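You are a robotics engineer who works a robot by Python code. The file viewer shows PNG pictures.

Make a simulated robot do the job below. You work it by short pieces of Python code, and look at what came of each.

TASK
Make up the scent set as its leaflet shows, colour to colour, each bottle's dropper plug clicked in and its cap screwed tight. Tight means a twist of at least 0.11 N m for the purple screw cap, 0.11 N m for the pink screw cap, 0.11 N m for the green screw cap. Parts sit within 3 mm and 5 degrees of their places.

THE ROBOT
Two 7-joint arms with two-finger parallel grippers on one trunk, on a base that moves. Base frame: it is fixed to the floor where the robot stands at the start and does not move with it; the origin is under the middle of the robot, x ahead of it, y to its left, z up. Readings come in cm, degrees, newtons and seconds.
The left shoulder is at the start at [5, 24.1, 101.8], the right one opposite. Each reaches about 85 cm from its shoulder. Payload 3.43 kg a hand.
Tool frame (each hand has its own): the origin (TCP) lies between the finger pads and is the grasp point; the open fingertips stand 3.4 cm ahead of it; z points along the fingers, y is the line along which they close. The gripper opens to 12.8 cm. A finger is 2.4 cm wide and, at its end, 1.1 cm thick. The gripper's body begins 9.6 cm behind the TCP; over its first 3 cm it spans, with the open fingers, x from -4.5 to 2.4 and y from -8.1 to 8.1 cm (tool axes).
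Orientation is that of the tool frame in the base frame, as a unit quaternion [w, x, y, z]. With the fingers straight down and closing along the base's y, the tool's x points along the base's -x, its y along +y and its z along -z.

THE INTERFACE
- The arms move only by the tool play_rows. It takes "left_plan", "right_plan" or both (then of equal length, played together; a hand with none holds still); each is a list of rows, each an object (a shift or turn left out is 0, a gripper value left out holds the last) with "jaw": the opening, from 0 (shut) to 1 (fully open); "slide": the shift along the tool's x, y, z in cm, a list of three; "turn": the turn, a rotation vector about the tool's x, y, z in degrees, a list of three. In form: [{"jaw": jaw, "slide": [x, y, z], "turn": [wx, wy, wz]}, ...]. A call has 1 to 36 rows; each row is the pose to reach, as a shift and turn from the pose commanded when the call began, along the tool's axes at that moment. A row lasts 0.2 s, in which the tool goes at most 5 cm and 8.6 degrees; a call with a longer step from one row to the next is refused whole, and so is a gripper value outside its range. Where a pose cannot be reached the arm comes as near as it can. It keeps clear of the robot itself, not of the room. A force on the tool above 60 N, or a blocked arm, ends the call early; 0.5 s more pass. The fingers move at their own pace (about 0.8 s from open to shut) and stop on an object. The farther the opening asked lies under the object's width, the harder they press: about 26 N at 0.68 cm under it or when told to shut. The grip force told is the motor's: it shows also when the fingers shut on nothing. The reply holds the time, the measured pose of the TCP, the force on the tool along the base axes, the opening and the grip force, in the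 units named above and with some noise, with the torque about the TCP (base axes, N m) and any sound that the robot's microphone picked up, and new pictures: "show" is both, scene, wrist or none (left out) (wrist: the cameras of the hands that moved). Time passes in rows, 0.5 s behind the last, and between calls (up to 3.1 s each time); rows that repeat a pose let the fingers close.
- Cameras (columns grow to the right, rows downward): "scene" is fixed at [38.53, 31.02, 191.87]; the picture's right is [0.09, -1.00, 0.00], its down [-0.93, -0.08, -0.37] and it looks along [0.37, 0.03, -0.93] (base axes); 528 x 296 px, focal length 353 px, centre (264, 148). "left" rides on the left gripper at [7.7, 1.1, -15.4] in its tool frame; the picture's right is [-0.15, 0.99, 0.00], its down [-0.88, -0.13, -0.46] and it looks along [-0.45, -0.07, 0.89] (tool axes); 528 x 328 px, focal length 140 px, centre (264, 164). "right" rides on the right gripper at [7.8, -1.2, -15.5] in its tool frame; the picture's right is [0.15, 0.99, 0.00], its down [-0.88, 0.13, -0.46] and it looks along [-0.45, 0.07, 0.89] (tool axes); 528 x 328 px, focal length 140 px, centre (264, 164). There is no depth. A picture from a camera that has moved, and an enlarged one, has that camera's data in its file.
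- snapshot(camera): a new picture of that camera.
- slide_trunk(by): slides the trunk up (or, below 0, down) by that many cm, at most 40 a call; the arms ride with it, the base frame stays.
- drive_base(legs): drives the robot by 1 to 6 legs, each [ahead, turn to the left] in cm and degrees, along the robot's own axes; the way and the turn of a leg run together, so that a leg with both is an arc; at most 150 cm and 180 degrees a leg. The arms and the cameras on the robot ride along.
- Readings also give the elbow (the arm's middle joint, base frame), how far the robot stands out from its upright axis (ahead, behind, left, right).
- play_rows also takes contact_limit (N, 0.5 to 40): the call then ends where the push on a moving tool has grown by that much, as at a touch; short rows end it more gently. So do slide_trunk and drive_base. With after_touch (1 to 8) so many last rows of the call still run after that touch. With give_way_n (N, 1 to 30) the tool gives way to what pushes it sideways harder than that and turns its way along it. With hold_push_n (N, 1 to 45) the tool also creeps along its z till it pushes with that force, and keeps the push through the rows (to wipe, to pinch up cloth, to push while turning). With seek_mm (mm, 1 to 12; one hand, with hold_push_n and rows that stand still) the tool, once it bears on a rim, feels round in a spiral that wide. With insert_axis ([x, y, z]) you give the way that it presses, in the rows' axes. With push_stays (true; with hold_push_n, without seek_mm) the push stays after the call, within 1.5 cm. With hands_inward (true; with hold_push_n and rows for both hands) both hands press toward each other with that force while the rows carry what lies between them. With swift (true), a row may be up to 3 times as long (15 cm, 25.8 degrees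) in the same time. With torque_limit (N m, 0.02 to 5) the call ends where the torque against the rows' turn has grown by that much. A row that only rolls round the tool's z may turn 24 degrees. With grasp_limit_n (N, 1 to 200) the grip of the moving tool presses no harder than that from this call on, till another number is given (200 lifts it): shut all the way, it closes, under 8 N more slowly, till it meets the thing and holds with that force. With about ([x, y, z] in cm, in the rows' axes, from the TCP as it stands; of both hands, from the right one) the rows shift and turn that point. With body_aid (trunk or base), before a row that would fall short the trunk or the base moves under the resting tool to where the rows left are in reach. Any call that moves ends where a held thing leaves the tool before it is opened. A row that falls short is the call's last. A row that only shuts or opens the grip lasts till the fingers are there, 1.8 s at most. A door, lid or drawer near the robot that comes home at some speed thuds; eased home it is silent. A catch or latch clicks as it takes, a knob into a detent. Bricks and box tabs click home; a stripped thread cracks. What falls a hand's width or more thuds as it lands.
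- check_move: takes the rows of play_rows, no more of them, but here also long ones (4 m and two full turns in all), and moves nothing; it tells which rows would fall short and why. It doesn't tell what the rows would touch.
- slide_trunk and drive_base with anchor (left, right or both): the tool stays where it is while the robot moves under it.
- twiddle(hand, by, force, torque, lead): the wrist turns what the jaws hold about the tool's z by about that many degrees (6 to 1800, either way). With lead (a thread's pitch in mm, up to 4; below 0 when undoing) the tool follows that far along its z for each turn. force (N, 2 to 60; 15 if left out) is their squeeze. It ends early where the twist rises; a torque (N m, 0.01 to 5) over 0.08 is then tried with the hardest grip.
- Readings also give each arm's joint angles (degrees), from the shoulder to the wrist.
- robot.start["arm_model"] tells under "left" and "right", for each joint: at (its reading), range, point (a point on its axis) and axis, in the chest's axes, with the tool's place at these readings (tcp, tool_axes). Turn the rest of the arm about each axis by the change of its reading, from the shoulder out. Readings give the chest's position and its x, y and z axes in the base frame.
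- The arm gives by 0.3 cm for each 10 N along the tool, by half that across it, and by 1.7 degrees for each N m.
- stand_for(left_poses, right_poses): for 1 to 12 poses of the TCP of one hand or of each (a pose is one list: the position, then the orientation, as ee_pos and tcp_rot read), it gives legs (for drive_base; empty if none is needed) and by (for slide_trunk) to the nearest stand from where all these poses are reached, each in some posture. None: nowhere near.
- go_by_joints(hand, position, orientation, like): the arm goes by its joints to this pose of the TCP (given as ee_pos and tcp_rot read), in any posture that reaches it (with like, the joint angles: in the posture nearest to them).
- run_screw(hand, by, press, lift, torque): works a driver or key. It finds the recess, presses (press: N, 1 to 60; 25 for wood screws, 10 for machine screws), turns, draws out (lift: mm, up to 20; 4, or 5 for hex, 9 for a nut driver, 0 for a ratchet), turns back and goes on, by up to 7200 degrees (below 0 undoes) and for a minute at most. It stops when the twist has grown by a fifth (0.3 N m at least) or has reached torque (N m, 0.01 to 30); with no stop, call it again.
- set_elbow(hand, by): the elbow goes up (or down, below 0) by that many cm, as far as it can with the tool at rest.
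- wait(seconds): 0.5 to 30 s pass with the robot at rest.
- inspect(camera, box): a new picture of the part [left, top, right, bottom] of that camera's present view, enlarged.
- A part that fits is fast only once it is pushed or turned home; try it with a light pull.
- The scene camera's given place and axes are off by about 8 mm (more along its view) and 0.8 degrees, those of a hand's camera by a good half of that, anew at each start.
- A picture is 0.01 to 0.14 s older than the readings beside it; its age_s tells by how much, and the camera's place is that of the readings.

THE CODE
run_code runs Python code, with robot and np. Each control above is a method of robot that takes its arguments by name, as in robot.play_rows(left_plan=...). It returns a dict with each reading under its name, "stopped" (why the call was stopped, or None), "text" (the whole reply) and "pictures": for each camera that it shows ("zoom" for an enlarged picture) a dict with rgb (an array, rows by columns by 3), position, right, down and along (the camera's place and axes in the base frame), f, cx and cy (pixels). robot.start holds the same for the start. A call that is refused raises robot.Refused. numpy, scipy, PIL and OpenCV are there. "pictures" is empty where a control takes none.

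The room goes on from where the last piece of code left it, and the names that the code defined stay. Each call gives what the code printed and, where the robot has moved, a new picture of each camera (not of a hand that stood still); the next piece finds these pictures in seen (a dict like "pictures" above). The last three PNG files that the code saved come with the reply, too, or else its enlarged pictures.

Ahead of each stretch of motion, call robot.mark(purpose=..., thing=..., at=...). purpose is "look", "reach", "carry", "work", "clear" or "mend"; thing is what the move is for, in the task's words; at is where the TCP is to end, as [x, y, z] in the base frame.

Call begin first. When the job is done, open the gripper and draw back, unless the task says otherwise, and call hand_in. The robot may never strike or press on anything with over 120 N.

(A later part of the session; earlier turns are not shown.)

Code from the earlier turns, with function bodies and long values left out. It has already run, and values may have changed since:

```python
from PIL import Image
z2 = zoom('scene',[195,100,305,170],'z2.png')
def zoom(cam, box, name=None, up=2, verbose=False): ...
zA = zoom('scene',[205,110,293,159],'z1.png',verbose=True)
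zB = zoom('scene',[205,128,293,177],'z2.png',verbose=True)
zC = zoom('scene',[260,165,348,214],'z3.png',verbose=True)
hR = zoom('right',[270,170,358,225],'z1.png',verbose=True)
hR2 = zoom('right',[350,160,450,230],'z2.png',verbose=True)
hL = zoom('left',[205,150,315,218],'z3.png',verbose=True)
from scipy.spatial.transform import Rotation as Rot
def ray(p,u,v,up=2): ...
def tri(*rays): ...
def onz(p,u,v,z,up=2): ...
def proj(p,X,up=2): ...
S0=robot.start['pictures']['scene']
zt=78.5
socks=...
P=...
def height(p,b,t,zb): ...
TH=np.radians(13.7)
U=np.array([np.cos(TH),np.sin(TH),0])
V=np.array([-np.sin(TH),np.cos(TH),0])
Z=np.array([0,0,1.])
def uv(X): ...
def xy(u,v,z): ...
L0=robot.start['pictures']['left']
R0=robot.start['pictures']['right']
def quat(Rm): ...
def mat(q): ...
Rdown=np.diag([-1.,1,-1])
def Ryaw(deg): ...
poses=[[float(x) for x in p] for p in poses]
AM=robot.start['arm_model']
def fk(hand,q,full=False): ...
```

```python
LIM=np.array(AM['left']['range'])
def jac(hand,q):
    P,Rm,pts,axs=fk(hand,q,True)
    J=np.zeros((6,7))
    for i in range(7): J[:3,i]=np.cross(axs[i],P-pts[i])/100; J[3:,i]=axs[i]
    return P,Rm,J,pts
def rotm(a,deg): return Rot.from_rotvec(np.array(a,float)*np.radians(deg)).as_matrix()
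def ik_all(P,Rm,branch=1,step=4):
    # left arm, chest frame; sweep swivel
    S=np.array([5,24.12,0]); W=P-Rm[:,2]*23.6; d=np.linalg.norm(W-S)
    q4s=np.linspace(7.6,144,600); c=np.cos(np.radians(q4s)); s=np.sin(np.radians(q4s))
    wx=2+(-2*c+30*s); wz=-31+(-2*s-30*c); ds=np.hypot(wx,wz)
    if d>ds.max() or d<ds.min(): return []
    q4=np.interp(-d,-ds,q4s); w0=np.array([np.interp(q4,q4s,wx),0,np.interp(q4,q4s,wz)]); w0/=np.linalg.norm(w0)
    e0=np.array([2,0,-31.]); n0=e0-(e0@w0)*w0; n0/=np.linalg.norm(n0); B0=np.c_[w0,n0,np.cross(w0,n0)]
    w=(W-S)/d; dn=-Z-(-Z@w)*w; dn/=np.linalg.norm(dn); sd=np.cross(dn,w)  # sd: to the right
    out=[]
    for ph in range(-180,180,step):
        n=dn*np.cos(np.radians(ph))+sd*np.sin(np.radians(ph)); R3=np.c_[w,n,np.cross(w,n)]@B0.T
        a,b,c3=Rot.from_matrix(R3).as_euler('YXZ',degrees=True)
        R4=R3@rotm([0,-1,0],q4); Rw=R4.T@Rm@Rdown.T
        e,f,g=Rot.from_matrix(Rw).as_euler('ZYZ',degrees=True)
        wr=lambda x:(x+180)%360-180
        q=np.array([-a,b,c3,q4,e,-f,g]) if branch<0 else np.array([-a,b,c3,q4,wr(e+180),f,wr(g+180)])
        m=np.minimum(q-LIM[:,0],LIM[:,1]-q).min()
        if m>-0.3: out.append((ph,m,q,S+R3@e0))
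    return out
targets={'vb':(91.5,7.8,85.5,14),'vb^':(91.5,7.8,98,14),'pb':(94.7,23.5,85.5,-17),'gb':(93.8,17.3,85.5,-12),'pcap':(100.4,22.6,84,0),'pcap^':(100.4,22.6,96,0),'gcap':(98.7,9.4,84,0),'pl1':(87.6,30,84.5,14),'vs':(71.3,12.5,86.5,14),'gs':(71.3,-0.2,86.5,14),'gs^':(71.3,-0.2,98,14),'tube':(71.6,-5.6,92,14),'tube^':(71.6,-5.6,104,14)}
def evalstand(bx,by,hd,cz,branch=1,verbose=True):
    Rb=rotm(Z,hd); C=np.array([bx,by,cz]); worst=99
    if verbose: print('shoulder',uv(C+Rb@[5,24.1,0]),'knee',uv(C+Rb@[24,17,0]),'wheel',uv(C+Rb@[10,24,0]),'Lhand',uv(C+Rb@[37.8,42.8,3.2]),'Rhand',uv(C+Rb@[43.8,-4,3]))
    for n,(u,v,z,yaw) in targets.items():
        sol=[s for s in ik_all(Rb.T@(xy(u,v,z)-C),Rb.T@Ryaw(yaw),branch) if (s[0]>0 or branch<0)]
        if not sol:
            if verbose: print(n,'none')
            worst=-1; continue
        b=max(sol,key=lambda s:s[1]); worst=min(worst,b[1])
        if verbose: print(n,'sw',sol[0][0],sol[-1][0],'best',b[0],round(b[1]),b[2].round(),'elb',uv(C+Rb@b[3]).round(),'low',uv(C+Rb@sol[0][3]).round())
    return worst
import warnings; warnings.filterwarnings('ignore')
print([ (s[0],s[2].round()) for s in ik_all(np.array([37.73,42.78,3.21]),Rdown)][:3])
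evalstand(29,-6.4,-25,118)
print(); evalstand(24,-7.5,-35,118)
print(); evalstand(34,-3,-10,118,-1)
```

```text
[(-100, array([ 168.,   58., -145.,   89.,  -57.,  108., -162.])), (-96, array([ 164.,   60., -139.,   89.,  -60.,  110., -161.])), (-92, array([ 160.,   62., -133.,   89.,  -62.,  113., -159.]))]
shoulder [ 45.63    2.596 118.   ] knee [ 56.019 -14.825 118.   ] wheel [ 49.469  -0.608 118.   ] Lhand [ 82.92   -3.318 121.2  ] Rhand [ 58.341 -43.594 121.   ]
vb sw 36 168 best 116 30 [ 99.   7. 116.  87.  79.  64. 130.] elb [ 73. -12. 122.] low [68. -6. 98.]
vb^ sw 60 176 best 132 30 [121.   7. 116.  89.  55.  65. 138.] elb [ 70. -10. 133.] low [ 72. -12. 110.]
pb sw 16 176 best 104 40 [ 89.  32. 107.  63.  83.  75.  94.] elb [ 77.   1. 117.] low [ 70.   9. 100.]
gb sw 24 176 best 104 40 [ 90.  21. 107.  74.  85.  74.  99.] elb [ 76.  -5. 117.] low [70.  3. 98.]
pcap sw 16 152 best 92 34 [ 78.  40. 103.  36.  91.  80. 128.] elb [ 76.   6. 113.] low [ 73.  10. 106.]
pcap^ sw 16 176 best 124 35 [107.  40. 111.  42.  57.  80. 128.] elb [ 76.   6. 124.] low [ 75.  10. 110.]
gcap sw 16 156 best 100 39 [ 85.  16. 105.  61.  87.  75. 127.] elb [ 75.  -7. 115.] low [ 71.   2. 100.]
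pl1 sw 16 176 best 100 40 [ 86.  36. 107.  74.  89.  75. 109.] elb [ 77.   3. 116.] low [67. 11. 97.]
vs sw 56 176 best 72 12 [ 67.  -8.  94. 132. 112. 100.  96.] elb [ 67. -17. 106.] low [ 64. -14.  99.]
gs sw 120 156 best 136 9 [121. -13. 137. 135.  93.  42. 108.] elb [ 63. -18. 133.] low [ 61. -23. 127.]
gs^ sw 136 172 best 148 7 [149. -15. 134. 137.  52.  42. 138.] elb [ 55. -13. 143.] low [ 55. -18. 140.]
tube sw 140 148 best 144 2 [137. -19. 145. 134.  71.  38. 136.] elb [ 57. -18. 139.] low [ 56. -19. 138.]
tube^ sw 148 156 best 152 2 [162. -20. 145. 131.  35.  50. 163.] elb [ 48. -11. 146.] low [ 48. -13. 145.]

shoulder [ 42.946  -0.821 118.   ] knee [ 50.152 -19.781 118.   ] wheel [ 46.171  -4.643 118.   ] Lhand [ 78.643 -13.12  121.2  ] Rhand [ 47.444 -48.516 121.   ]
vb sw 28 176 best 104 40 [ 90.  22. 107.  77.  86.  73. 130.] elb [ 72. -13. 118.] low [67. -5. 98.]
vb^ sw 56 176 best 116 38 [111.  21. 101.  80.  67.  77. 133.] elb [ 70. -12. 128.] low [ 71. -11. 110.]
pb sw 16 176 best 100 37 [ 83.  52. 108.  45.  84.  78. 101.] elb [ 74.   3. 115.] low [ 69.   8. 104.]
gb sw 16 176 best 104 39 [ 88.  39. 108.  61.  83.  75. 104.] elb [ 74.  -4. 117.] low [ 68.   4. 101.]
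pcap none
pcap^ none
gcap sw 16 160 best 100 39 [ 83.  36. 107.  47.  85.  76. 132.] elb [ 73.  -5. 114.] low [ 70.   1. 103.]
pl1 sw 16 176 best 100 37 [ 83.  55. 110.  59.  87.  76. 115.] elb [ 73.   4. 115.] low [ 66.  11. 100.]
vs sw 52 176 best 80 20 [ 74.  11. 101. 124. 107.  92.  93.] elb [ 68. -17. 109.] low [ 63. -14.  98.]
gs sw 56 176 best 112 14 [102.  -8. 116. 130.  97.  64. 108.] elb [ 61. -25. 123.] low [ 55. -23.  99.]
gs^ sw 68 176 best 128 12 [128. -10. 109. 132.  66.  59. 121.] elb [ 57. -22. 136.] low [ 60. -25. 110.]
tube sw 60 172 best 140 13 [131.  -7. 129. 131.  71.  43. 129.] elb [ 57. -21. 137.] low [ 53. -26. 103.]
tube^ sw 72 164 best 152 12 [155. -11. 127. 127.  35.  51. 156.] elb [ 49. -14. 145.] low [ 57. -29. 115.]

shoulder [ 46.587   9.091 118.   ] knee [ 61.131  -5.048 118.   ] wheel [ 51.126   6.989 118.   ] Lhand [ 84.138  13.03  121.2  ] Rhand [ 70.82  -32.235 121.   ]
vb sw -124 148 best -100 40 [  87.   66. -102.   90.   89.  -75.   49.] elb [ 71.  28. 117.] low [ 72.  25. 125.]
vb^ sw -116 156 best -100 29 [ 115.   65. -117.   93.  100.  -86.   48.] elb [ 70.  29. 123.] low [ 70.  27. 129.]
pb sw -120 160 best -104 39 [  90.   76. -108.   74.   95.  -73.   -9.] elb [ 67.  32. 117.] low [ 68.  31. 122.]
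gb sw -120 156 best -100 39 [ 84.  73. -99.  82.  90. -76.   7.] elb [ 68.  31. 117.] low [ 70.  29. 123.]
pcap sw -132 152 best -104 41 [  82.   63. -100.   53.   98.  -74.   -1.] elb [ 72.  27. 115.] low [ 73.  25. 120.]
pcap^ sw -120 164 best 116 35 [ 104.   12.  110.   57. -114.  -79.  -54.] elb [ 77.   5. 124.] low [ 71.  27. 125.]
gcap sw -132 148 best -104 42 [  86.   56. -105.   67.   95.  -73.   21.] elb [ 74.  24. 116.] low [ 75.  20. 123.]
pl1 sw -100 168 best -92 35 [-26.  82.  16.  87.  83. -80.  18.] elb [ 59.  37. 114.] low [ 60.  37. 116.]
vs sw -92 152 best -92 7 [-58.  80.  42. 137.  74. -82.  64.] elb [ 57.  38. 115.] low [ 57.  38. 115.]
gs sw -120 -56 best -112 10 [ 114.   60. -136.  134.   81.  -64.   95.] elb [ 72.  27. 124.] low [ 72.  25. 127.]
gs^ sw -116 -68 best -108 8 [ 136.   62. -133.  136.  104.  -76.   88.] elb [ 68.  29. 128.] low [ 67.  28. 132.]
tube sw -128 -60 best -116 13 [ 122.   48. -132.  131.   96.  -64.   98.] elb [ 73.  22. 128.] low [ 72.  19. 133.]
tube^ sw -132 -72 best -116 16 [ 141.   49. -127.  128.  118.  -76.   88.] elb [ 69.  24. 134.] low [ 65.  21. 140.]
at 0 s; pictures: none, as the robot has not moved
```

```python
def standfrom(su,sv,hd):
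    C=xy(su,sv,0)-rotm(Z,hd)@[5,24.1,0]; return C[0],C[1]
res=[]
tg={k:targets[k] for k in ['pcap','pcap^','vs','gs','gs^','tube','tube^']}
for su in (43,45,47):
  for sv in (0,4,8):
    for hd in (-35,-45,-55):
      for cz in (112,):
        bx,by=standfrom(su,sv,hd); Rb=rotm(Z,hd); C=np.array([bx,by,cz]); ms=[]
        for n,(u,v,z,yaw) in tg.items():
            sol=[s for s in ik_all(Rb.T@(xy(u,v,z)-C),Rb.T@Ryaw(yaw),1,step=36) if s[0]==108]
            ms.append(round(sol[0][1]) if sol else -1)
        print(su,sv,hd,cz,round(bx,1),round(by,1),ms)
```

```text
43 0 -35 112 23.9 -6.7 [-1, -1, 17, 10, 5, -1, -1]
43 0 -45 112 21.2 -3.3 [-1, -1, 17, 12, 14, 7, 5]
43 0 -55 112 19.2 0.5 [-1, -1, 17, 12, 15, 14, 13]
43 4 -35 112 22.9 -2.8 [22, 17, 14, 2, -1, -1, -1]
43 4 -45 112 20.3 0.6 [22, 18, 14, 12, 7, 1, -1]
43 4 -55 112 18.2 4.3 [22, 18, 14, 12, 16, 11, 8]
43 8 -35 112 22.0 1.1 [33, 23, 12, -1, -1, -1, -1]
43 8 -45 112 19.3 4.5 [33, 23, 12, 5, 1, -1, -1]
43 8 -55 112 17.3 8.2 [33, 23, 12, 14, 10, 6, 4]
45 0 -35 112 25.8 -6.2 [28, 22, 13, 8, 3, -1, -1]
45 0 -45 112 23.1 -2.8 [28, 22, 13, 8, 11, 5, 2]
45 0 -55 112 21.1 0.9 [28, 22, 13, 8, 11, 10, 10]
45 4 -35 112 24.9 -2.3 [35, 24, 10, -1, -1, -1, -1]
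45 4 -45 112 22.2 1.0 [35, 24, 10, 8, 4, -1, -1]
45 4 -55 112 20.2 4.8 [35, 24, 10, 8, 12, 8, 5]
45 8 -35 112 23.9 1.6 [36, 25, 8, -1, -1, -1, -1]
45 8 -45 112 21.2 4.9 [36, 25, 8, 2, -1, -1, -1]
45 8 -55 112 19.2 8.7 [36, 25, 8, 10, 7, 3, 0]
47 0 -35 112 27.7 -5.7 [36, 24, 10, 3, 1, -1, -1]
47 0 -45 112 25.1 -2.4 [36, 24, 10, 3, 7, 2, -1]
47 0 -55 112 23.1 1.4 [36, 24, 10, 3, 7, 6, 7]
47 4 -35 112 26.8 -1.9 [37, 26, 6, -1, -1, -1, -1]
47 4 -45 112 24.1 1.5 [37, 26, 6, 4, 2, -1, -1]
47 4 -55 112 22.1 5.3 [37, 26, 6, 4, 8, 4, 1]
47 8 -35 112 25.8 2.0 [38, 26, 4, -1, -1, -1, -1]
47 8 -45 112 23.2 5.4 [38, 26, 4, -1, -1, -1, -1]
47 8 -55 112 21.2 9.2 [38, 26, 4, 6, 4, -1, -1]
at 0 s; pictures: none, as the robot has not moved
```

```python
robot.mark(purpose='reach',thing='purple bottle',at=[87.0,29.3,85.5])
r=robot.slide_trunk(by=14); print(r['text'])
r=robot.drive_base(legs=[[25,2]]); print(r['text'])
last=r
```

```text
clock: 2.3
left_ee_pos: [37.69, 42.72, 118.84]
left_tcp_rot: [0.0, 0.0, 1.0, 0.0]
left_ft_force: [-0.4, -0.2, -0.1]
left_torque: [0.0, -0.03, 0.03]
left_grip_width: 12.79
left_grasp_force: 0.0
left_joint angles: [114.9, -17.6, 70.8, 89.3, 64.1, 115.1, 98.3]
left_elbow: [32.03, 16.55, 128.95]
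right_ee_pos: [43.85, -4.09, 118.48]
right_tcp_rot: [0.0, 0.0, 1.0, 0.0]
right_ft_force: [0.2, 0.3, -0.2]
right_torque: [0.01, 0.0, -0.03]
right_grip_width: 12.8
right_grasp_force: 0.1
right_joint angles: [114.1, 12.2, -74.5, 74.6, -70.8, 114.9, -110.0]
right_elbow: [32.84, -28.84, 128.74]
trunk travel left (down, up): [-32.9, 7.2]
robot x, y, heading: [0.23, 0.12, -0.2]
stands out: [48.3, 28.0, 50.9, 35.6]
chest position: [0.05, -0.01, 115.88]
chest axes: [[1.0, 0.0, -0.0002], [0.0, 1.0, 0.0], [0.0002, 0.0, 1.0]]
clock: 4.5
left_ee_pos: [61.07, 44.48, 118.88]
left_tcp_rot: [-0.001, -0.018, 1.0, 0.001]
left_ft_force: [-0.2, -0.1, 0.9]
left_torque: [-0.06, 0.02, 0.03]
left_grip_width: 12.79
left_grasp_force: 0.0
left_joint angles: [114.9, -17.6, 70.7, 89.2, 64.1, 115.1, 98.4]
left_elbow: [56.33, 18.03, 128.89]
right_ee_pos: [68.81, -2.22, 118.44]
right_tcp_rot: [0.0, -0.017, 1.0, 0.0]
right_ft_force: [0.9, -0.4, 0.2]
right_torque: [0.0, 0.01, 0.02]
right_grip_width: 12.8
right_grasp_force: 0.2
right_joint angles: [114.2, 12.1, -74.4, 74.4, -70.8, 115.0, -110.1]
right_elbow: [58.9, -27.41, 129.01]
trunk travel left (down, up): [-32.9, 7.2]
robot x, y, heading: [24.92, 0.82, 2.1]
stands out: [48.4, 28.0, 50.9, 35.6]
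chest position: [24.87, 0.33, 115.86]
chest axes: [[0.9994, 0.0344, -0.0004], [-0.0344, 0.9994, 0.0], [0.0004, 0.0, 1.0]]
at 4 s; pictures: scene, right, left
```

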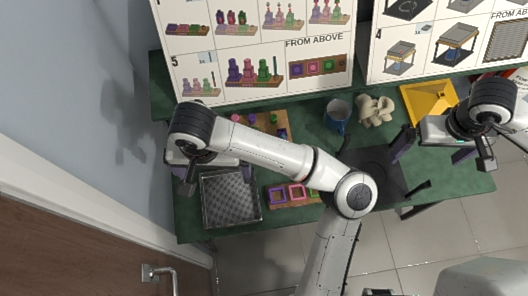

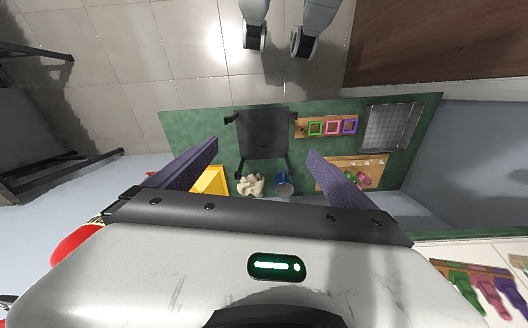

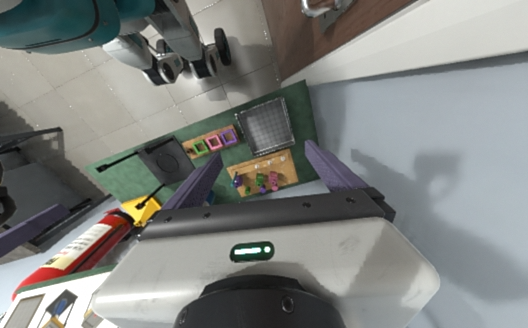

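```python
P1={k:dict(v) for k,v in seen.items()}; st1=last
r1a=zoom('right',[400,215,528,295],'z1.png')
r1b=zoom('right',[285,100,373,155],'z2.png')
l1a=zoom('left',[215,145,303,200],'z3.png')
l1b=zoom('left',[170,110,258,165])
r1c=zoom('right',[310,145,398,200])
```

```text
at 4 s; pictures: z1.png, z2.png, z3.png
```

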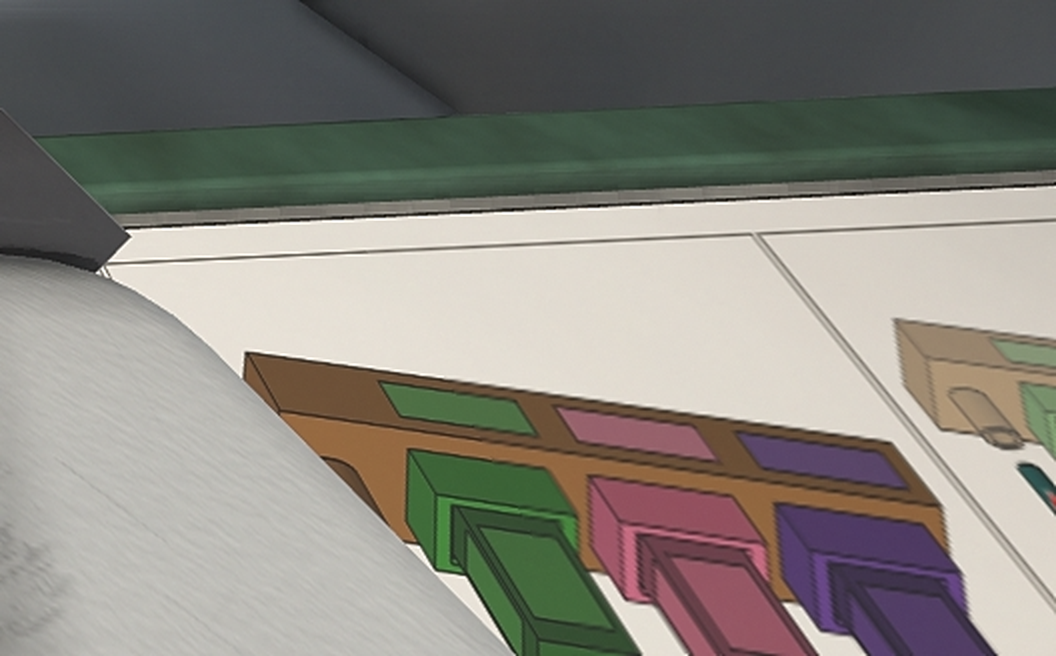

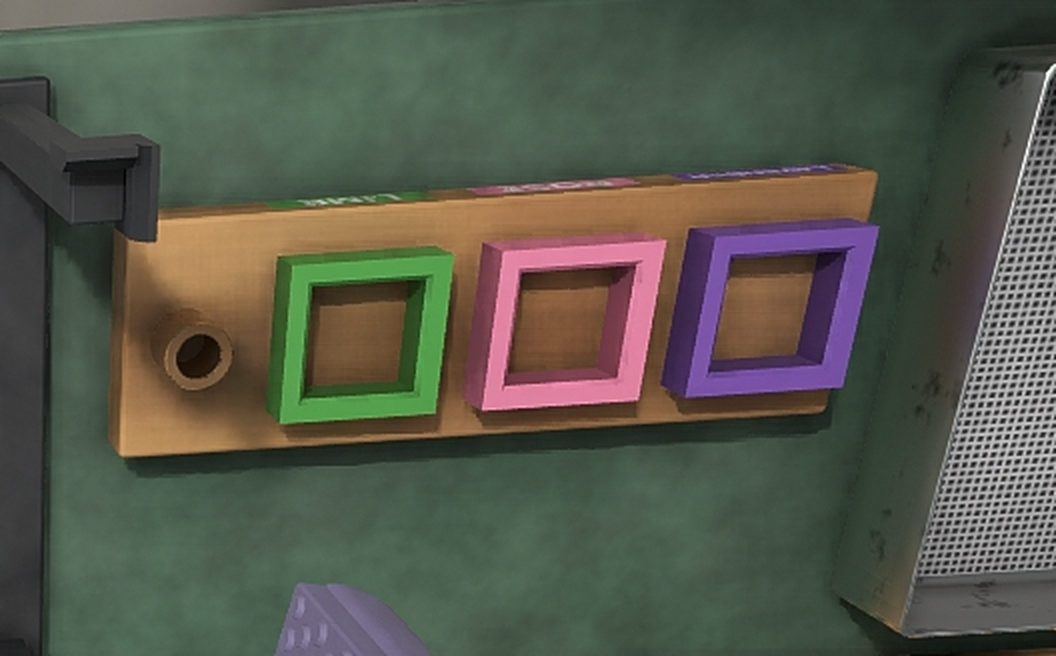

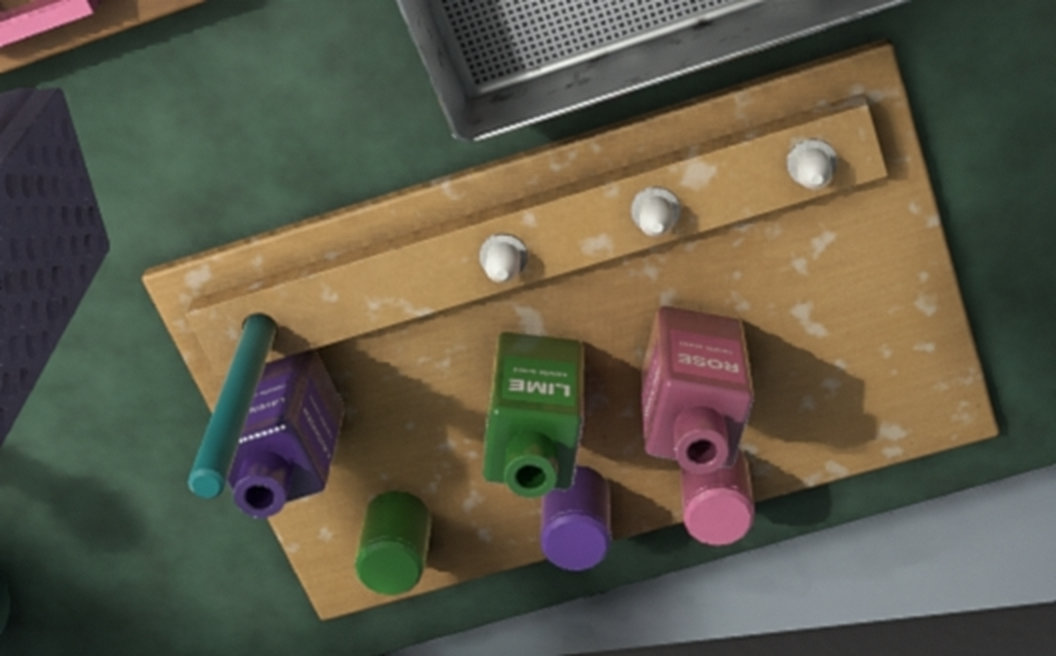

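```python
for a,b in [((225.2,101.9),(757,235)),((277.6,87.4),(248,352)),((225.7,87.1),(890,443))]:
    x,e=tri(ray(S0,*a,1),ray(r1a,*b)); print(uv(x),e)
# shelf edges as lines along V: intersect in (u,z)
def line_uz(r1,r2):
    (o1,d1),(o2,d2)=r1,r2
    A=np.array([[d1@U,-d2@U],[d1[2],-d2[2]]]); t=np.linalg.solve(A,[(o2-o1)@U,o2[2]-o1[2]]); return uv(o1+d1*t[0])
sx=lambda u,v:(190+(u-528)/5.382,85+(v-296)/5.382)
print('top edge',line_uz(ray(S0,*sx(500,462),1),ray(r1a,500,172)))
print('bot edge',line_uz(ray(S0,*sx(500,474),1),ray(r1a,500,114)))
for n,a,b in [('pneck',(341,221),(701,449)),('gneck',(568,221),(531,475)),('vneck',(926,249),(259,495)),('rod',(938,307),(206,483)),('pcap',(360,94),(718,515)),('vcap',(560,85),(575,542)),('gcap',(823,85),(389,568))]:
    x,e=tri(ray(zA,*a),ray(l1a,*b)); print(n,uv(x),e)
print('table back',uv(onz(l1a,800,535,77.5)))
for n,a,b in [('tube',(883,249),(198,355)),('g',(611,390),(453,255)),('v',(135,470),(879,225))]:
    x,e=tri(ray(zC,*a),ray(r1b,*b)); print(n,uv(x),e)
def save(p,name,up=2):
    im = Image.fromarray(np.array(p['rgb']).astype(np.uint8)); im.resize((im.width*up, im.height*up), Image.LANCZOS).save(name)
save(l1b,'z1.png'); save(r1c,'z2.png'); s1=zoom('scene',[380,70,528,180],'z3.png')
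```

```text
[ 86.869  24.035 117.265] [0.32, 0.32]
[ 87.936  11.251 118.909] [0.34, 0.34]
[ 88.813  23.371 120.645] [0.32, 0.32]
top edge [ 85.607  33.97  116.025]
bot edge [ 85.949  34.315 114.257]
pneck [94.133 23.727 87.824] [0.29, 0.29]
gneck [93.874 17.616 86.575] [0.35, 0.35]
vneck [92.094  7.844 85.373] [0.31, 0.31]
rod [88.674  8.29  89.267] [0.31, 0.31]
pcap [99.666 22.804 84.199] [0.27, 0.27]
vcap [99.63  17.125 83.243] [0.3, 0.3]
gcap [99.078  9.532 82.115] [0.3, 0.3]
table back [107.059  24.805  77.5  ]
tube [71.144 -5.314 83.632] [0.12, 0.12]
g [68.763  2.362 82.676] [0.08, 0.08]
v [68.628 15.046 82.426] [0.06, 0.06]
at 4 s; pictures: z1.png, z2.png, z3.png
```

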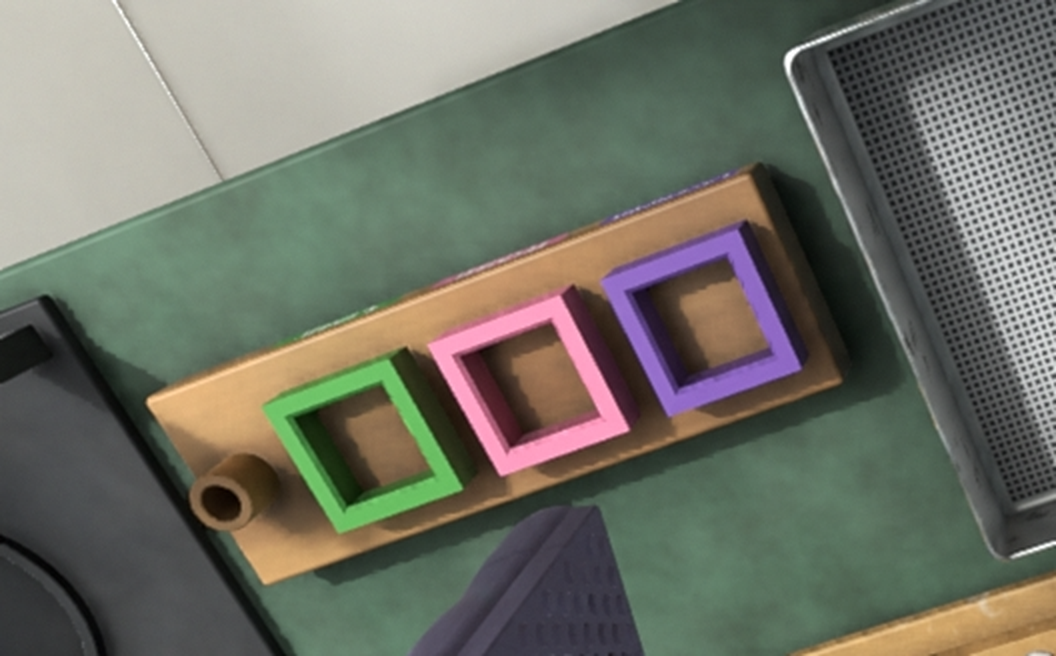

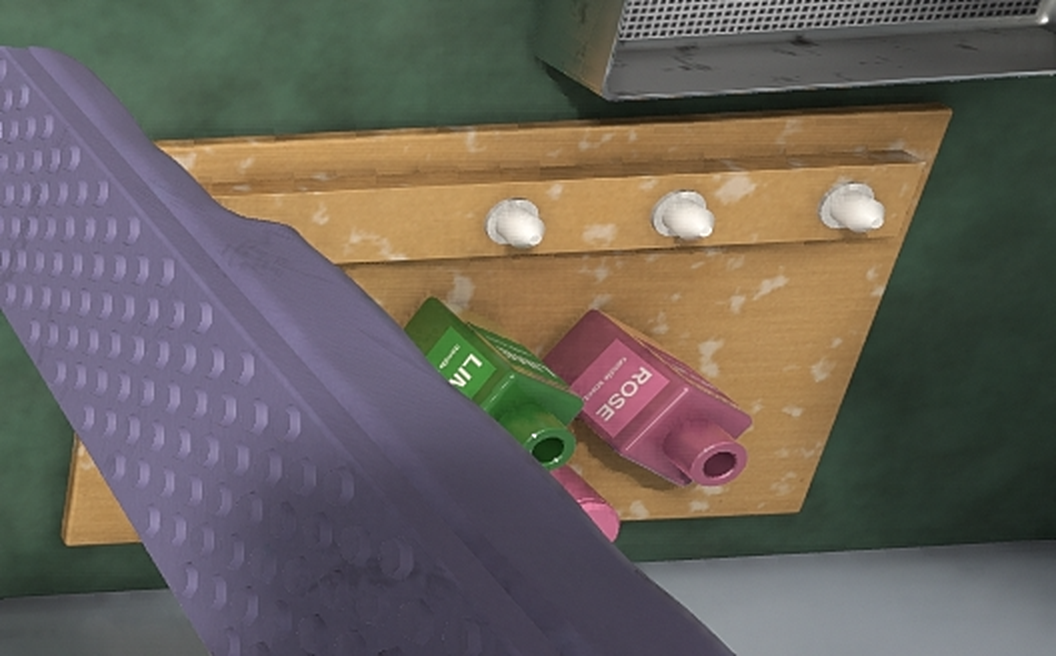

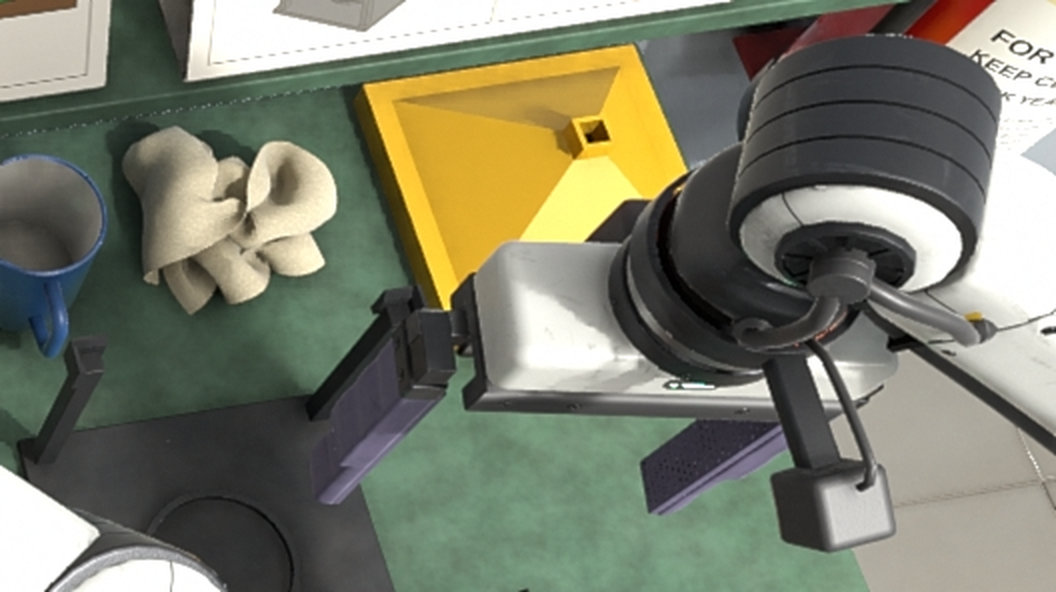

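```python
lf1=zoom('left',[150,140,238,215],'z1.png')
lf2=zoom('left',[290,128,390,203],'z2.png')
s2=zoom('scene',[145,95,265,200],'z3.png')
def pose(r,h='left'): return np.array(r[h+'_ee_pos'],float), mat(r[h+'_tcp_rot'])
P,Rm=pose(st1)
for sx_ in (1.2,-1.2):
    print(proj(lf1,P+Rm@[sx_,-6.4,3.4]),proj(lf2,P+Rm@[sx_,6.4,3.4]))
print(st1['left_tcp_rot'], Rm.T@(lf1['position']-P), Rm.T@lf1['right'],Rm.T@lf1['down'],Rm.T@lf1['along'])
print('wrist',proj(s2,P+[0,0,23.6]),s2['f'])
P,Rm=pose(st1,'right'); print('wrist R',proj(s1,P+[0,0,23.6]),s1['f'],[proj(s1,P+Rm@[a,b,3.4]) for a in (1.2,-1.2) for b in (6.4,-6.4)])
```

```text
[746.306  90.35 ] [247.502  83.444]
[786.765 216.833] [248.35  221.251]
[-0.001, -0.018, 1.0, 0.001] [  7.704   1.199 -15.552] [-0.149  0.989  0.   ] [-0.878 -0.132 -0.459] [-0.454 -0.068  0.888]
wrist [443.497 162.504] 995.3
wrist R [840.18  185.164] 950.1 [array([321.134, 508.674]), array([623.459, 523.825]), array([316.699, 456.125]), array([615.742, 470.951])]
at 4 s; pictures: z1.png, z2.png, z3.png
```

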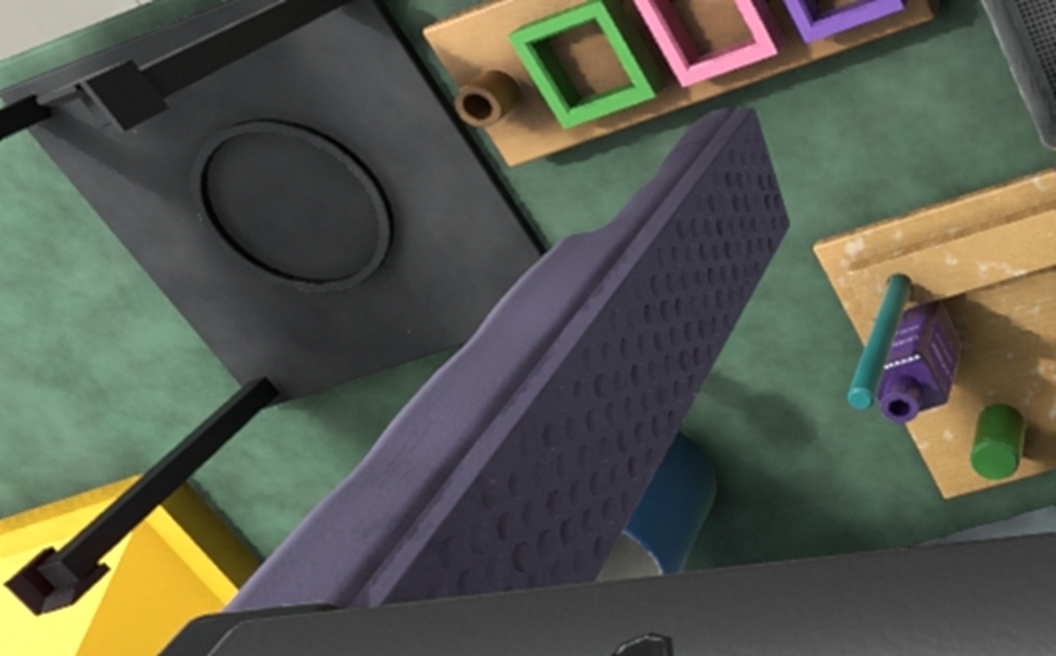

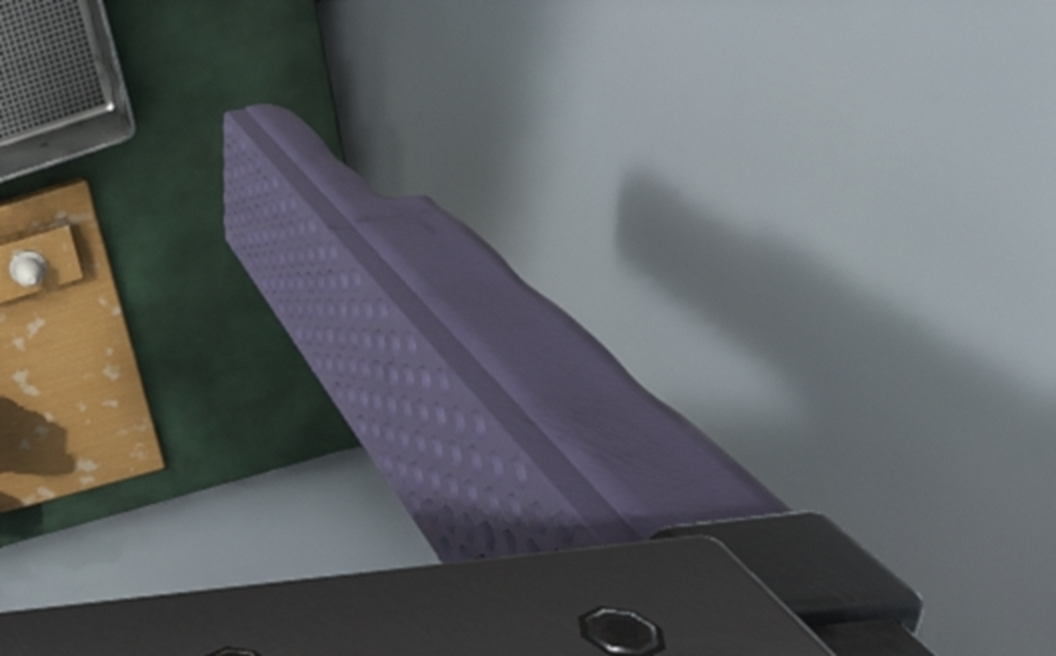

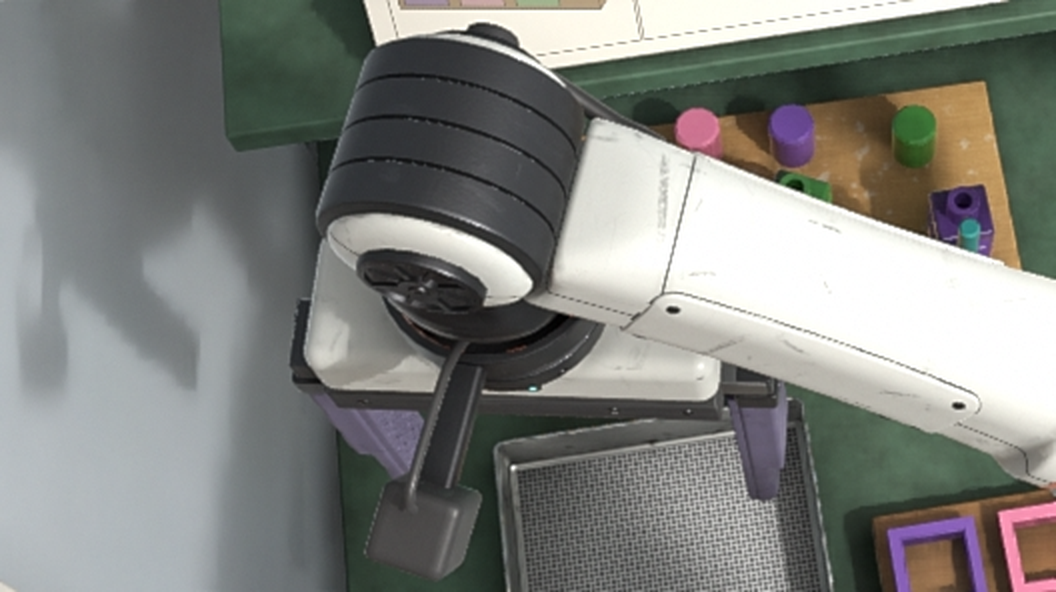

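```python
from scipy.optimize import least_squares
OBS=[]  # (cam, pic, name, u, v, sigma) in 2x px
def add(cam,p,d,s=2.0,k=1.0):
    for n,(u,v) in d.items(): OBS.append((cam,p,n,u*k,v*k,s))
add('scene',zC,dict(vBL=(106,289),vBR=(288,261),vFR=(320,440),vFL=(135,470),pBL=(341,251),pBR=(522,222),pFR=(559,400),pFL=(374,431),gBL=(575,212),gBR=(755,184),gFR=(795,360),gFL=(611,390),tube=(883,249),sFR=(968,393),sFL=(116,535),sBR=(904,132),sBL=(73,264)))
add('right',r1b,dict(gFR=(293,265),gFL=(453,255),gBL=(436,413),gBR=(280,424),pFR=(498,250),pFL=(666,239),pBL=(639,401),pBR=(480,411),vFR=(714,235),vFL=(879,225),vBL=(843,387),vBR=(685,398),tube=(198,355),sFL=(877,172),sBR=(120,457),sBL=(825,412)))
add('left',l1b,dict(gBL=(463,488),gBR=(340,533),pBL=(629,428),pBR=(503,476),vFR=(603,289),vFL=(738,235),vBL=(800,367),vBR=(671,417),tube=(221,501),sFR=(147,403),sBR=(266,584),sBL=(841,381),sFL=(752,172)))
add('right',hR,dict(sFR=(274,303),gFR=(441,363),gFL=(610,347)))
add('left',hL,dict(sFL=(383,436),tFL=(893,235),tFR=(419,386)),3)
add('right',hR2,dict(tFL=(793,200),tFR=(272,241)),3)
add('scene',z2,dict(bBL=(66,88),bBR=(416,40),bFR=(454,233),bFL=(85,286)),3,2)
add('left',l1a,dict(bFL=(892,47),bFR=(143,275),bBR=(324,619),bBL=(998,433),rFL=(867,106),rBL=(886,177),rFR=(189,310),pneck=(701,449),gneck=(531,475),vneck=(259,495),rod=(206,483),pcap=(718,515),vcap=(575,542),gcap=(389,568)))
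add('right',r1c,dict(bFL=(951,108),bBL=(800,512),bBR=(66,545),rFL=(925,160),pneck=(719,461),gneck=(548,448)))
add('scene',zB,dict(rBL=(63,310),rFL=(71,408),rFR=(1019,274)))
add('scene',zA,dict(pneck=(341,221),gneck=(568,221),vneck=(926,249),rod=(938,307),pcap=(360,94),vcap=(560,85),gcap=(823,85)))
add('scene',S0,dict(lf1=(225.2,101.9),lf2=(277.6,87.4),lf3=(225.7,87.1)),0.7,2)
add('right',r1a,dict(lf1=(757,235),lf2=(248,352),lf3=(890,443)))
CAMS=['scene','left','right']
def corr(p,c):
    B=np.c_[p['right'],p['down'],p['along']]; u_,_,vt=np.linalg.svd(B); B=u_@vt
    q=dict(p); q['position']=np.array(p['position'])+B@c[:3]; B2=B@Rot.from_rotvec(np.radians(c[3:6])).as_matrix()
    q['right'],q['down'],q['along']=B2.T; return q
FIX=[] # (cam,pic,X,u,v,s)
P,Rm=pose(st1,'right')
FIX+=[('scene',s1,P+Rm@[1.12,-6.4,3.4],649,513,4),('scene',s1,P+Rm@[-1.12,-6.4,3.4],641,461,4)]
P,Rm=pose(st1)
FIX+=[('left',lf1,P+Rm@[1.12,-6.4,3.4],752,110,7),('left',lf1,P+Rm@[-1.12,-6.4,3.4],790,224,7),('left',lf2,P+Rm@[1.12,6.4,3.4],224,113,7),('left',lf2,P+Rm@[-1.12,6.4,3.4],226,237,7)]
def BA(verbose=True):
    global CAL,PTS
    names=sorted({o[2] for o in OBS}); names=[n for n in names if sum(o[2]==n for o in OBS)>1]
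    key=lambda c,p:(c,)+tuple(np.round(p['position'],2))
    views=sorted({key(o[0],o[1]) for o in OBS if o[0]!='scene'})
    X0=[tri(*[ray(o[1],o[3],o[4]) for o in OBS if o[2]==n])[0] for n in names]
    x0=np.r_[np.zeros(18+6*len(views)),np.ravel(X0)]; k0=18+6*len(views)
    sig=np.r_[[.8,.8,1.3,.7,.7,.7],[.4,.4,.7,.4,.4,.4]*2,[.05,.05,.05,.08,.08,.08]*len(views)]
    def f(x):
        r=[x[:k0]/sig]; cache={}
        def cp(c,p):
            if id(p) not in cache:
                cc=x[6*CAMS.index(c):][:6].copy()
                if key(c,p) in views: cc=cc+x[18+6*views.index(key(c,p)):][:6]
                cache[id(p)]=corr(p,cc)
            return cache[id(p)]
        for c,p,n,u,v,s in OBS:
            if n in names: r.append((proj(cp(c,p),x[k0+3*names.index(n):][:3])-[u,v])/s)
        for c,p,X,u,v,s in FIX: r.append((proj(cp(c,p),X)-[u,v])/s)
        return np.concatenate(r)
    s=least_squares(f,x0,loss='soft_l1',f_scale=1.5)
    sd=np.sqrt(np.diag(np.linalg.inv(s.jac.T@s.jac)))
    CAL={c:s.x[6*i:6*i+6] for i,c in enumerate(CAMS)}; PTS={n:s.x[k0+3*i:][:3] for i,n in enumerate(names)}
    print('rms',np.sqrt(np.mean(s.fun**2)))
    for i,c in enumerate(CAMS): print(c,CAL[c],sd[6*i:6*i+6])
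    rr=s.fun[k0:].reshape(-1,2); ob=[o for o in OBS if o[2] in names]
    print('big',[(o[0],o[2],(r*o[5]).round()) for o,r in zip(ob,rr) if np.abs(r).max()>2],'fix',rr[len(ob):].round(1).tolist())
    if verbose:
        for i,n in enumerate(names): print(n,uv(PTS[n]).round(2),sd[k0+3*i:][:3].round(2))
BA()
C=lambda p,c='left':corr(p,CAL[c])
print('top edge',line_uz(ray(C(s2,'scene'),900,38),ray(C(r1a,'right'),500,172)))
print('bot edge',line_uz(ray(C(s2,'scene'),900,57),ray(C(r1a,'right'),500,114)))
```

```text
rms 0.49705431099459
scene [-0.058  0.482  0.795  0.486 -0.292  0.89 ] [0.485 0.405 0.216 0.258 0.275 0.157]
left [ 0.139 -0.166 -0.741  0.14   0.082 -0.423] [0.122 0.126 0.189 0.275 0.235 0.169]
right [ 0.088  0.294  0.749  0.146 -0.111  0.74 ] [0.246 0.195 0.272 0.254 0.279 0.174]
big [('left', 'vFR', array([-1., -9.])), ('left', 'vFL', array([ 0., -5.]))] fix [[-0.1, -0.2], [-0.2, 0.4], [0.1, 0.0], [-0.3, -0.0], [0.1, 0.2], [0.0, 0.0]]
bBL [104.13  34.46  78.11] [0.31 0.26 0.45]
bBR [103.69   4.53  78.08] [0.29 0.19 0.41]
bFL [86.32 34.76 77.96] [0.24 0.2  0.4 ]
bFR [85.81  4.7  77.75] [0.32 0.21 0.58]
gBL [74.58  2.95 81.29] [0.19 0.14 0.31]
gBR [74.58 -1.98 81.26] [0.19 0.14 0.31]
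gFL [69.72  3.   81.12] [0.19 0.14 0.3 ]
gFR [69.67 -1.96 81.26] [0.19 0.14 0.3 ]
gcap [99.59  9.77 81.65] [0.31 0.17 0.49]
gneck [94.68 17.83 85.57] [0.23 0.16 0.34]
lf1 [ 87.93  24.15 116.64] [0.18 0.17 0.26]
lf2 [ 88.79  11.25 118.24] [0.19 0.16 0.26]
lf3 [ 89.85  23.41 120.04] [0.19 0.18 0.26]
pBL [74.6   9.34 81.27] [0.19 0.14 0.31]
pBR [74.64  4.39 81.14] [0.19 0.14 0.31]
pFL [69.68  9.4  81.12] [0.19 0.14 0.32]
pFR [69.71  4.39 80.96] [0.19 0.14 0.32]
pcap [101.59  23.    81.6 ] [0.36 0.2  0.56]
pneck [95.73 23.97 85.53] [0.23 0.17 0.35]
rBL [90.49 33.13 79.68] [0.43 0.25 0.92]
rFL [87.68 33.26 79.28] [0.23 0.19 0.38]
rFR [87.3   6.24 78.94] [0.26 0.16 0.47]
rod [88.61  8.78 89.75] [0.23 0.14 0.37]
sBL [75.9  16.39 79.63] [0.2  0.14 0.32]
sBR [75.82 -6.7  79.57] [0.2  0.15 0.33]
sFL [68.45 16.49 79.38] [0.19 0.14 0.3 ]
sFR [68.39 -6.65 79.57] [0.2  0.15 0.31]
tFL [65.59 37.44 81.42] [0.21 0.2  0.36]
tFR [65.44 19.62 81.44] [0.2  0.16 0.32]
tube [72.07 -4.83 81.81] [0.19 0.14 0.31]
vBL [74.61 15.72 81.27] [0.19 0.14 0.31]
vBR [74.64 10.82 81.19] [0.19 0.14 0.31]
vFL [69.73 15.76 81.18] [0.19 0.13 0.31]
vFR [69.71 10.84 81.12] [0.19 0.13 0.3 ]
vcap [100.84  17.26  81.71] [0.33 0.18 0.52]
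vneck [92.14  8.28 85.66] [0.26 0.15 0.41]
top edge [ 86.752  13.183 115.506]
bot edge [ 86.597  13.199 114.107]
at 4 s; pictures: none, as the robot has not moved
```

```python
targets={'vb':(92.1,8.3,83.4,14),'pb':(95.7,24,83.4,-17),'pcap':(101.6,23,82.7,10),'pl1':(89,30.6,83,14),'vs':(72.15,13.3,85,14),'ps':(72.15,6.9,85,14),'gs':(72.15,0.5,85,14),'gs^':(72.15,0.5,95,14),'tube':(72.07,-4.83,85.4,14),'tube^':(72.07,-4.83,89,14)}
for su,sv,hd,cz in [(45,2,-55,116),(45,2,-55,111),(46,1,-55,116),(45,3,-60,116),(45,4,-65,116),(44.5,6,-70,116)]:
    bx,by=standfrom(su,sv,hd); Rb=rotm(Z,hd); Cc=np.array([bx,by,cz]); print(su,sv,hd,cz,round(bx,1),round(by,1))
    for n,(u,v,z,yaw) in targets.items():
        sol=[s for s in ik_all(Rb.T@(xy(u,v,z)-Cc),Rb.T@Ryaw(yaw),1,step=15) if s[0]==75]
        print('   ',n,(round(sol[0][1]),sol[0][2].round(),uv(Cc+Rb@sol[0][3]).round()) if sol else None)
r=robot.check_move(left_plan=[{'slide':[0,0,20]}]); print(r['text'], r.keys())
for a,b in [((85,345),(45,582))]:
    x,e=tri(ray(C(s1,'scene'),*a),ray(C(lf1),*b)); print('post top',uv(x),e)
x,e=tri(ray(C(r1b,'right'),157,147),ray(C(lf1),80,88)); print('post top',uv(x),e)
```

```text
45 2 -55 116 20.6 2.9
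    vb (23, array([ 69.,  33.,  98.,  83., 108.,  92., 132.]), array([ 71., -13., 107.]))
    pb (26, array([ 57.,  61., 110.,  55., 108.,  89.,  99.]), array([ 75.,   2., 108.]))
    pcap (7, array([ 27.,  78., 138.,   9., 106.,  82., 151.]), array([ 74.,  12., 111.]))
    pl1 (25, array([ 50.,  63., 119.,  66., 108.,  90., 115.]), array([ 75.,   4., 107.]))
    vs (16, array([ 68.,  24., 105., 128., 109.,  97.,  95.]), array([ 68., -16., 105.]))
    ps (12, array([ 70.,  11., 102., 132., 110.,  98., 106.]), array([ 62., -21., 105.]))
    gs (11, array([ 70.,  -2.,  97., 133., 110.,  98., 119.]), array([ 56., -25., 105.]))
    gs^ (9, array([ 79.,   2.,  79., 134.,  90., 106., 114.]), array([ 59., -25., 110.]))
    tube (11, array([ 70., -12.,  92., 131., 109.,  98., 130.]), array([ 52., -26., 105.]))
    tube^ (11, array([ 73., -10.,  87., 133., 102., 101., 128.]), array([ 52., -27., 107.]))
45 2 -55 111 20.6 2.9
    vb (18, array([ 74.,  34.,  91.,  85., 104.,  97., 131.]), array([ 71., -13., 104.]))
    pb (21, array([ 66.,  62., 100.,  58., 105.,  94.,  98.]), array([ 76.,   2., 106.]))
    pcap (22, array([ 59.,  76., 107.,  24., 106.,  89., 144.]), array([ 75.,   9., 108.]))
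    pl1 (20, array([ 59.,  65., 108.,  69., 105.,  95., 114.]), array([ 75.,   4., 105.]))
    vs (13, array([ 73.,  27.,  95., 130., 100., 102.,  93.]), array([ 69., -16., 103.]))
    ps (10, array([ 74.,  13.,  92., 134., 100., 102., 103.]), array([ 64., -21., 103.]))
    gs (9, array([ 74.,  -0.,  88., 135., 100., 102., 116.]), array([ 58., -25., 103.]))
    gs^ (6, array([ 84.,   4.,  70., 133.,  80., 109., 112.]), array([ 60., -25., 108.]))
    tube (11, array([ 74., -10.,  85., 133., 100., 102., 128.]), array([ 53., -27., 103.]))
    tube^ (10, array([ 78.,  -9.,  79., 133.,  92., 105., 126.]), array([ 54., -27., 105.]))
46 1 -55 116 21.8 2.1
    vb (23, array([ 68.,  33.,  98.,  85., 108.,  92., 130.]), array([ 72., -14., 106.]))
    pb (26, array([ 57.,  61., 111.,  57., 108.,  89.,  96.]), array([ 76.,   1., 108.]))
    pcap (21, array([ 42.,  74., 124.,  23., 107.,  84., 143.]), array([ 76.,   8., 110.]))
    pl1 (25, array([ 49.,  64., 121.,  67., 108.,  90., 113.]), array([ 76.,   4., 107.]))
    vs (15, array([ 68.,  26., 107., 129., 109.,  97.,  92.]), array([ 69., -16., 105.]))
    ps (11, array([ 70.,  12., 103., 133., 110.,  98., 102.]), array([ 64., -22., 105.]))
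    gs (9, array([ 70.,  -1.,  98., 135., 110.,  98., 116.]), array([ 58., -26., 105.]))
    gs^ (7, array([ 79.,   3.,  79., 137.,  90., 106., 110.]), array([ 60., -26., 110.]))
    tube (10, array([ 70., -11.,  93., 134., 109.,  98., 127.]), array([ 53., -27., 105.]))
    tube^ (9, array([ 73., -10.,  87., 135., 102., 101., 125.]), array([ 53., -28., 107.]))
45 3 -60 116 19.6 5.9
    vb (23, array([ 68.,  36., 100.,  83., 108.,  92., 133.]), array([ 70., -12., 107.]))
    pb (26, array([ 54.,  64., 114.,  57., 108.,  89.,  99.]), array([ 75.,   2., 108.]))
    pcap (9, array([ 28.,  77., 138.,  20., 106.,  84., 147.]), array([ 75.,  10., 110.]))
    pl1 (22, array([ 46.,  66., 125.,  68., 108.,  90., 115.]), array([ 75.,   4., 107.]))
    vs (15, array([ 68.,  27., 107., 129., 109.,  97.,  97.]), array([ 67., -16., 105.]))
    ps (12, array([ 70.,  13., 103., 132., 110.,  98., 108.]), array([ 62., -21., 105.]))
    gs (11, array([ 70.,   1.,  98., 133., 110.,  98., 121.]), array([ 55., -24., 105.]))
    gs^ (9, array([ 79.,   5.,  80., 134.,  90., 106., 116.]), array([ 58., -25., 110.]))
    tube (13, array([ 70.,  -9.,  93., 131., 109.,  98., 132.]), array([ 51., -26., 105.]))
    tube^ (12, array([ 73.,  -7.,  88., 132., 102., 101., 131.]), array([ 51., -26., 107.]))
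45 4 -65 116 18.8 8.9
    vb (23, array([ 66.,  40., 101.,  84., 108.,  92., 134.]), array([ 70., -12., 107.]))
    pb (26, array([ 49.,  66., 120.,  58., 108.,  89.,  99.]), array([ 75.,   2., 108.]))
    pcap (1, array([ 20.,  77., 146.,  24., 107.,  84., 146.]), array([ 75.,   9., 110.]))
    pl1 (16, array([ 40.,  68., 131.,  70., 108.,  90., 115.]), array([ 75.,   4., 107.]))
    vs (14, array([ 67.,  29., 108., 130., 109.,  97.,  98.]), array([ 66., -16., 105.]))
    ps (12, array([ 69.,  16., 104., 132., 110.,  98., 109.]), array([ 61., -21., 105.]))
    gs (12, array([ 70.,   3.,  99., 132., 110.,  98., 123.]), array([ 54., -24., 105.]))
    gs^ (9, array([ 79.,   8.,  80., 134.,  90., 106., 118.]), array([ 57., -24., 110.]))
    tube (14, array([ 71.,  -5.,  94., 130., 109.,  98., 135.]), array([ 50., -25., 106.]))
    tube^ (12, array([ 74.,  -4.,  88., 132., 102., 101., 133.]), array([ 51., -25., 107.]))
44.5 6 -70 116 17.5 12.8
    vb (23, array([ 65.,  43., 103.,  83., 108.,  92., 137.]), array([ 69., -11., 107.]))
    pb (23, array([ 45.,  68., 124.,  59., 108.,  89., 101.]), array([ 74.,   3., 108.]))
    pcap None
    pl1 (12, array([ 36.,  68., 135.,  72., 108.,  90., 116.]), array([ 74.,   4., 107.]))
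    vs (14, array([ 67.,  30., 109., 130., 109.,  98., 102.]), array([ 64., -16., 105.]))
    ps (12, array([ 69.,  17., 104., 132., 110.,  98., 114.]), array([ 58., -20., 105.]))
    gs (13, array([ 70.,   5.,  99., 131., 110.,  98., 128.]), array([ 53., -22., 105.]))
    gs^ (9, array([ 79.,  10.,  80., 132.,  91., 106., 123.]), array([ 55., -23., 110.]))
    tube (16, array([ 71.,  -2.,  94., 128., 108.,  98., 139.]), array([ 48., -23., 106.]))
    tube^ (14, array([ 74.,  -1.,  89., 129., 102., 101., 137.]), array([ 49., -23., 107.]))
every row is in reach dict_keys(['stopped', 'text', 'every row is in reach', 'pictures'])
post top [ 76.02   -4.607 110.316] [1.21, 1.21]
post top [64.272 -9.198 94.299] [0.12, 0.12]
at 4 s; pictures: scene
```

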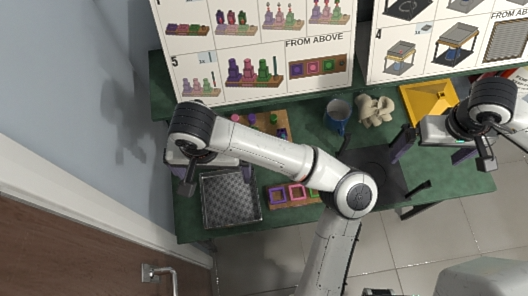

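```python
def brief(r):
    P,Rm=pose(r)
    yaw=np.degrees(np.arctan2(-Rm[0,1],Rm[1,1]))
    print('t',r['clock'],'stop',r['stopped'],'| uvz',uv(P).round(2),'yaw',round(yaw,1),'toolz',uv(Rm[:,2]).round(3),'| F',r['left_ft_force'],'T',r['left_torque'],'| w',r['left_grip_width'],'gf',r['left_grasp_force'])
    print('   q',r['left_joint angles'],'elbow',uv(r['left_elbow']).round(1),'chest',r['chest position'],r['robot x, y, heading'])
    ex=[k for k in r if k not in robot.start]
    if ex: print('   ',{k:r[k] for k in ex})
r=robot.drive_base(legs=[[-2.5,-54]],anchor='left'); brief(r); last=r; print(uv(r['right_ee_pos']))
```

```text
t 13.0 stop None | uvz [ 70.21  28.21 119.05] yaw 1.0 toolz [ 0.001 -0.002 -1.   ] | F [0.4, 0.2, 0.5] T [0.01, 0.04, 0.04] | w 12.79 gf 0.0
   q [151.4, 33.5, 34.6, 92.7, 42.4, 94.9, 80.5] elbow [ 67.2  -1.2 138.5] chest [22.61, 1.45, 115.77] [22.57, 1.6, -52.8]
[ 36.055 -45.648 118.43 ]
at 13 s; pictures: scene, right, left
```

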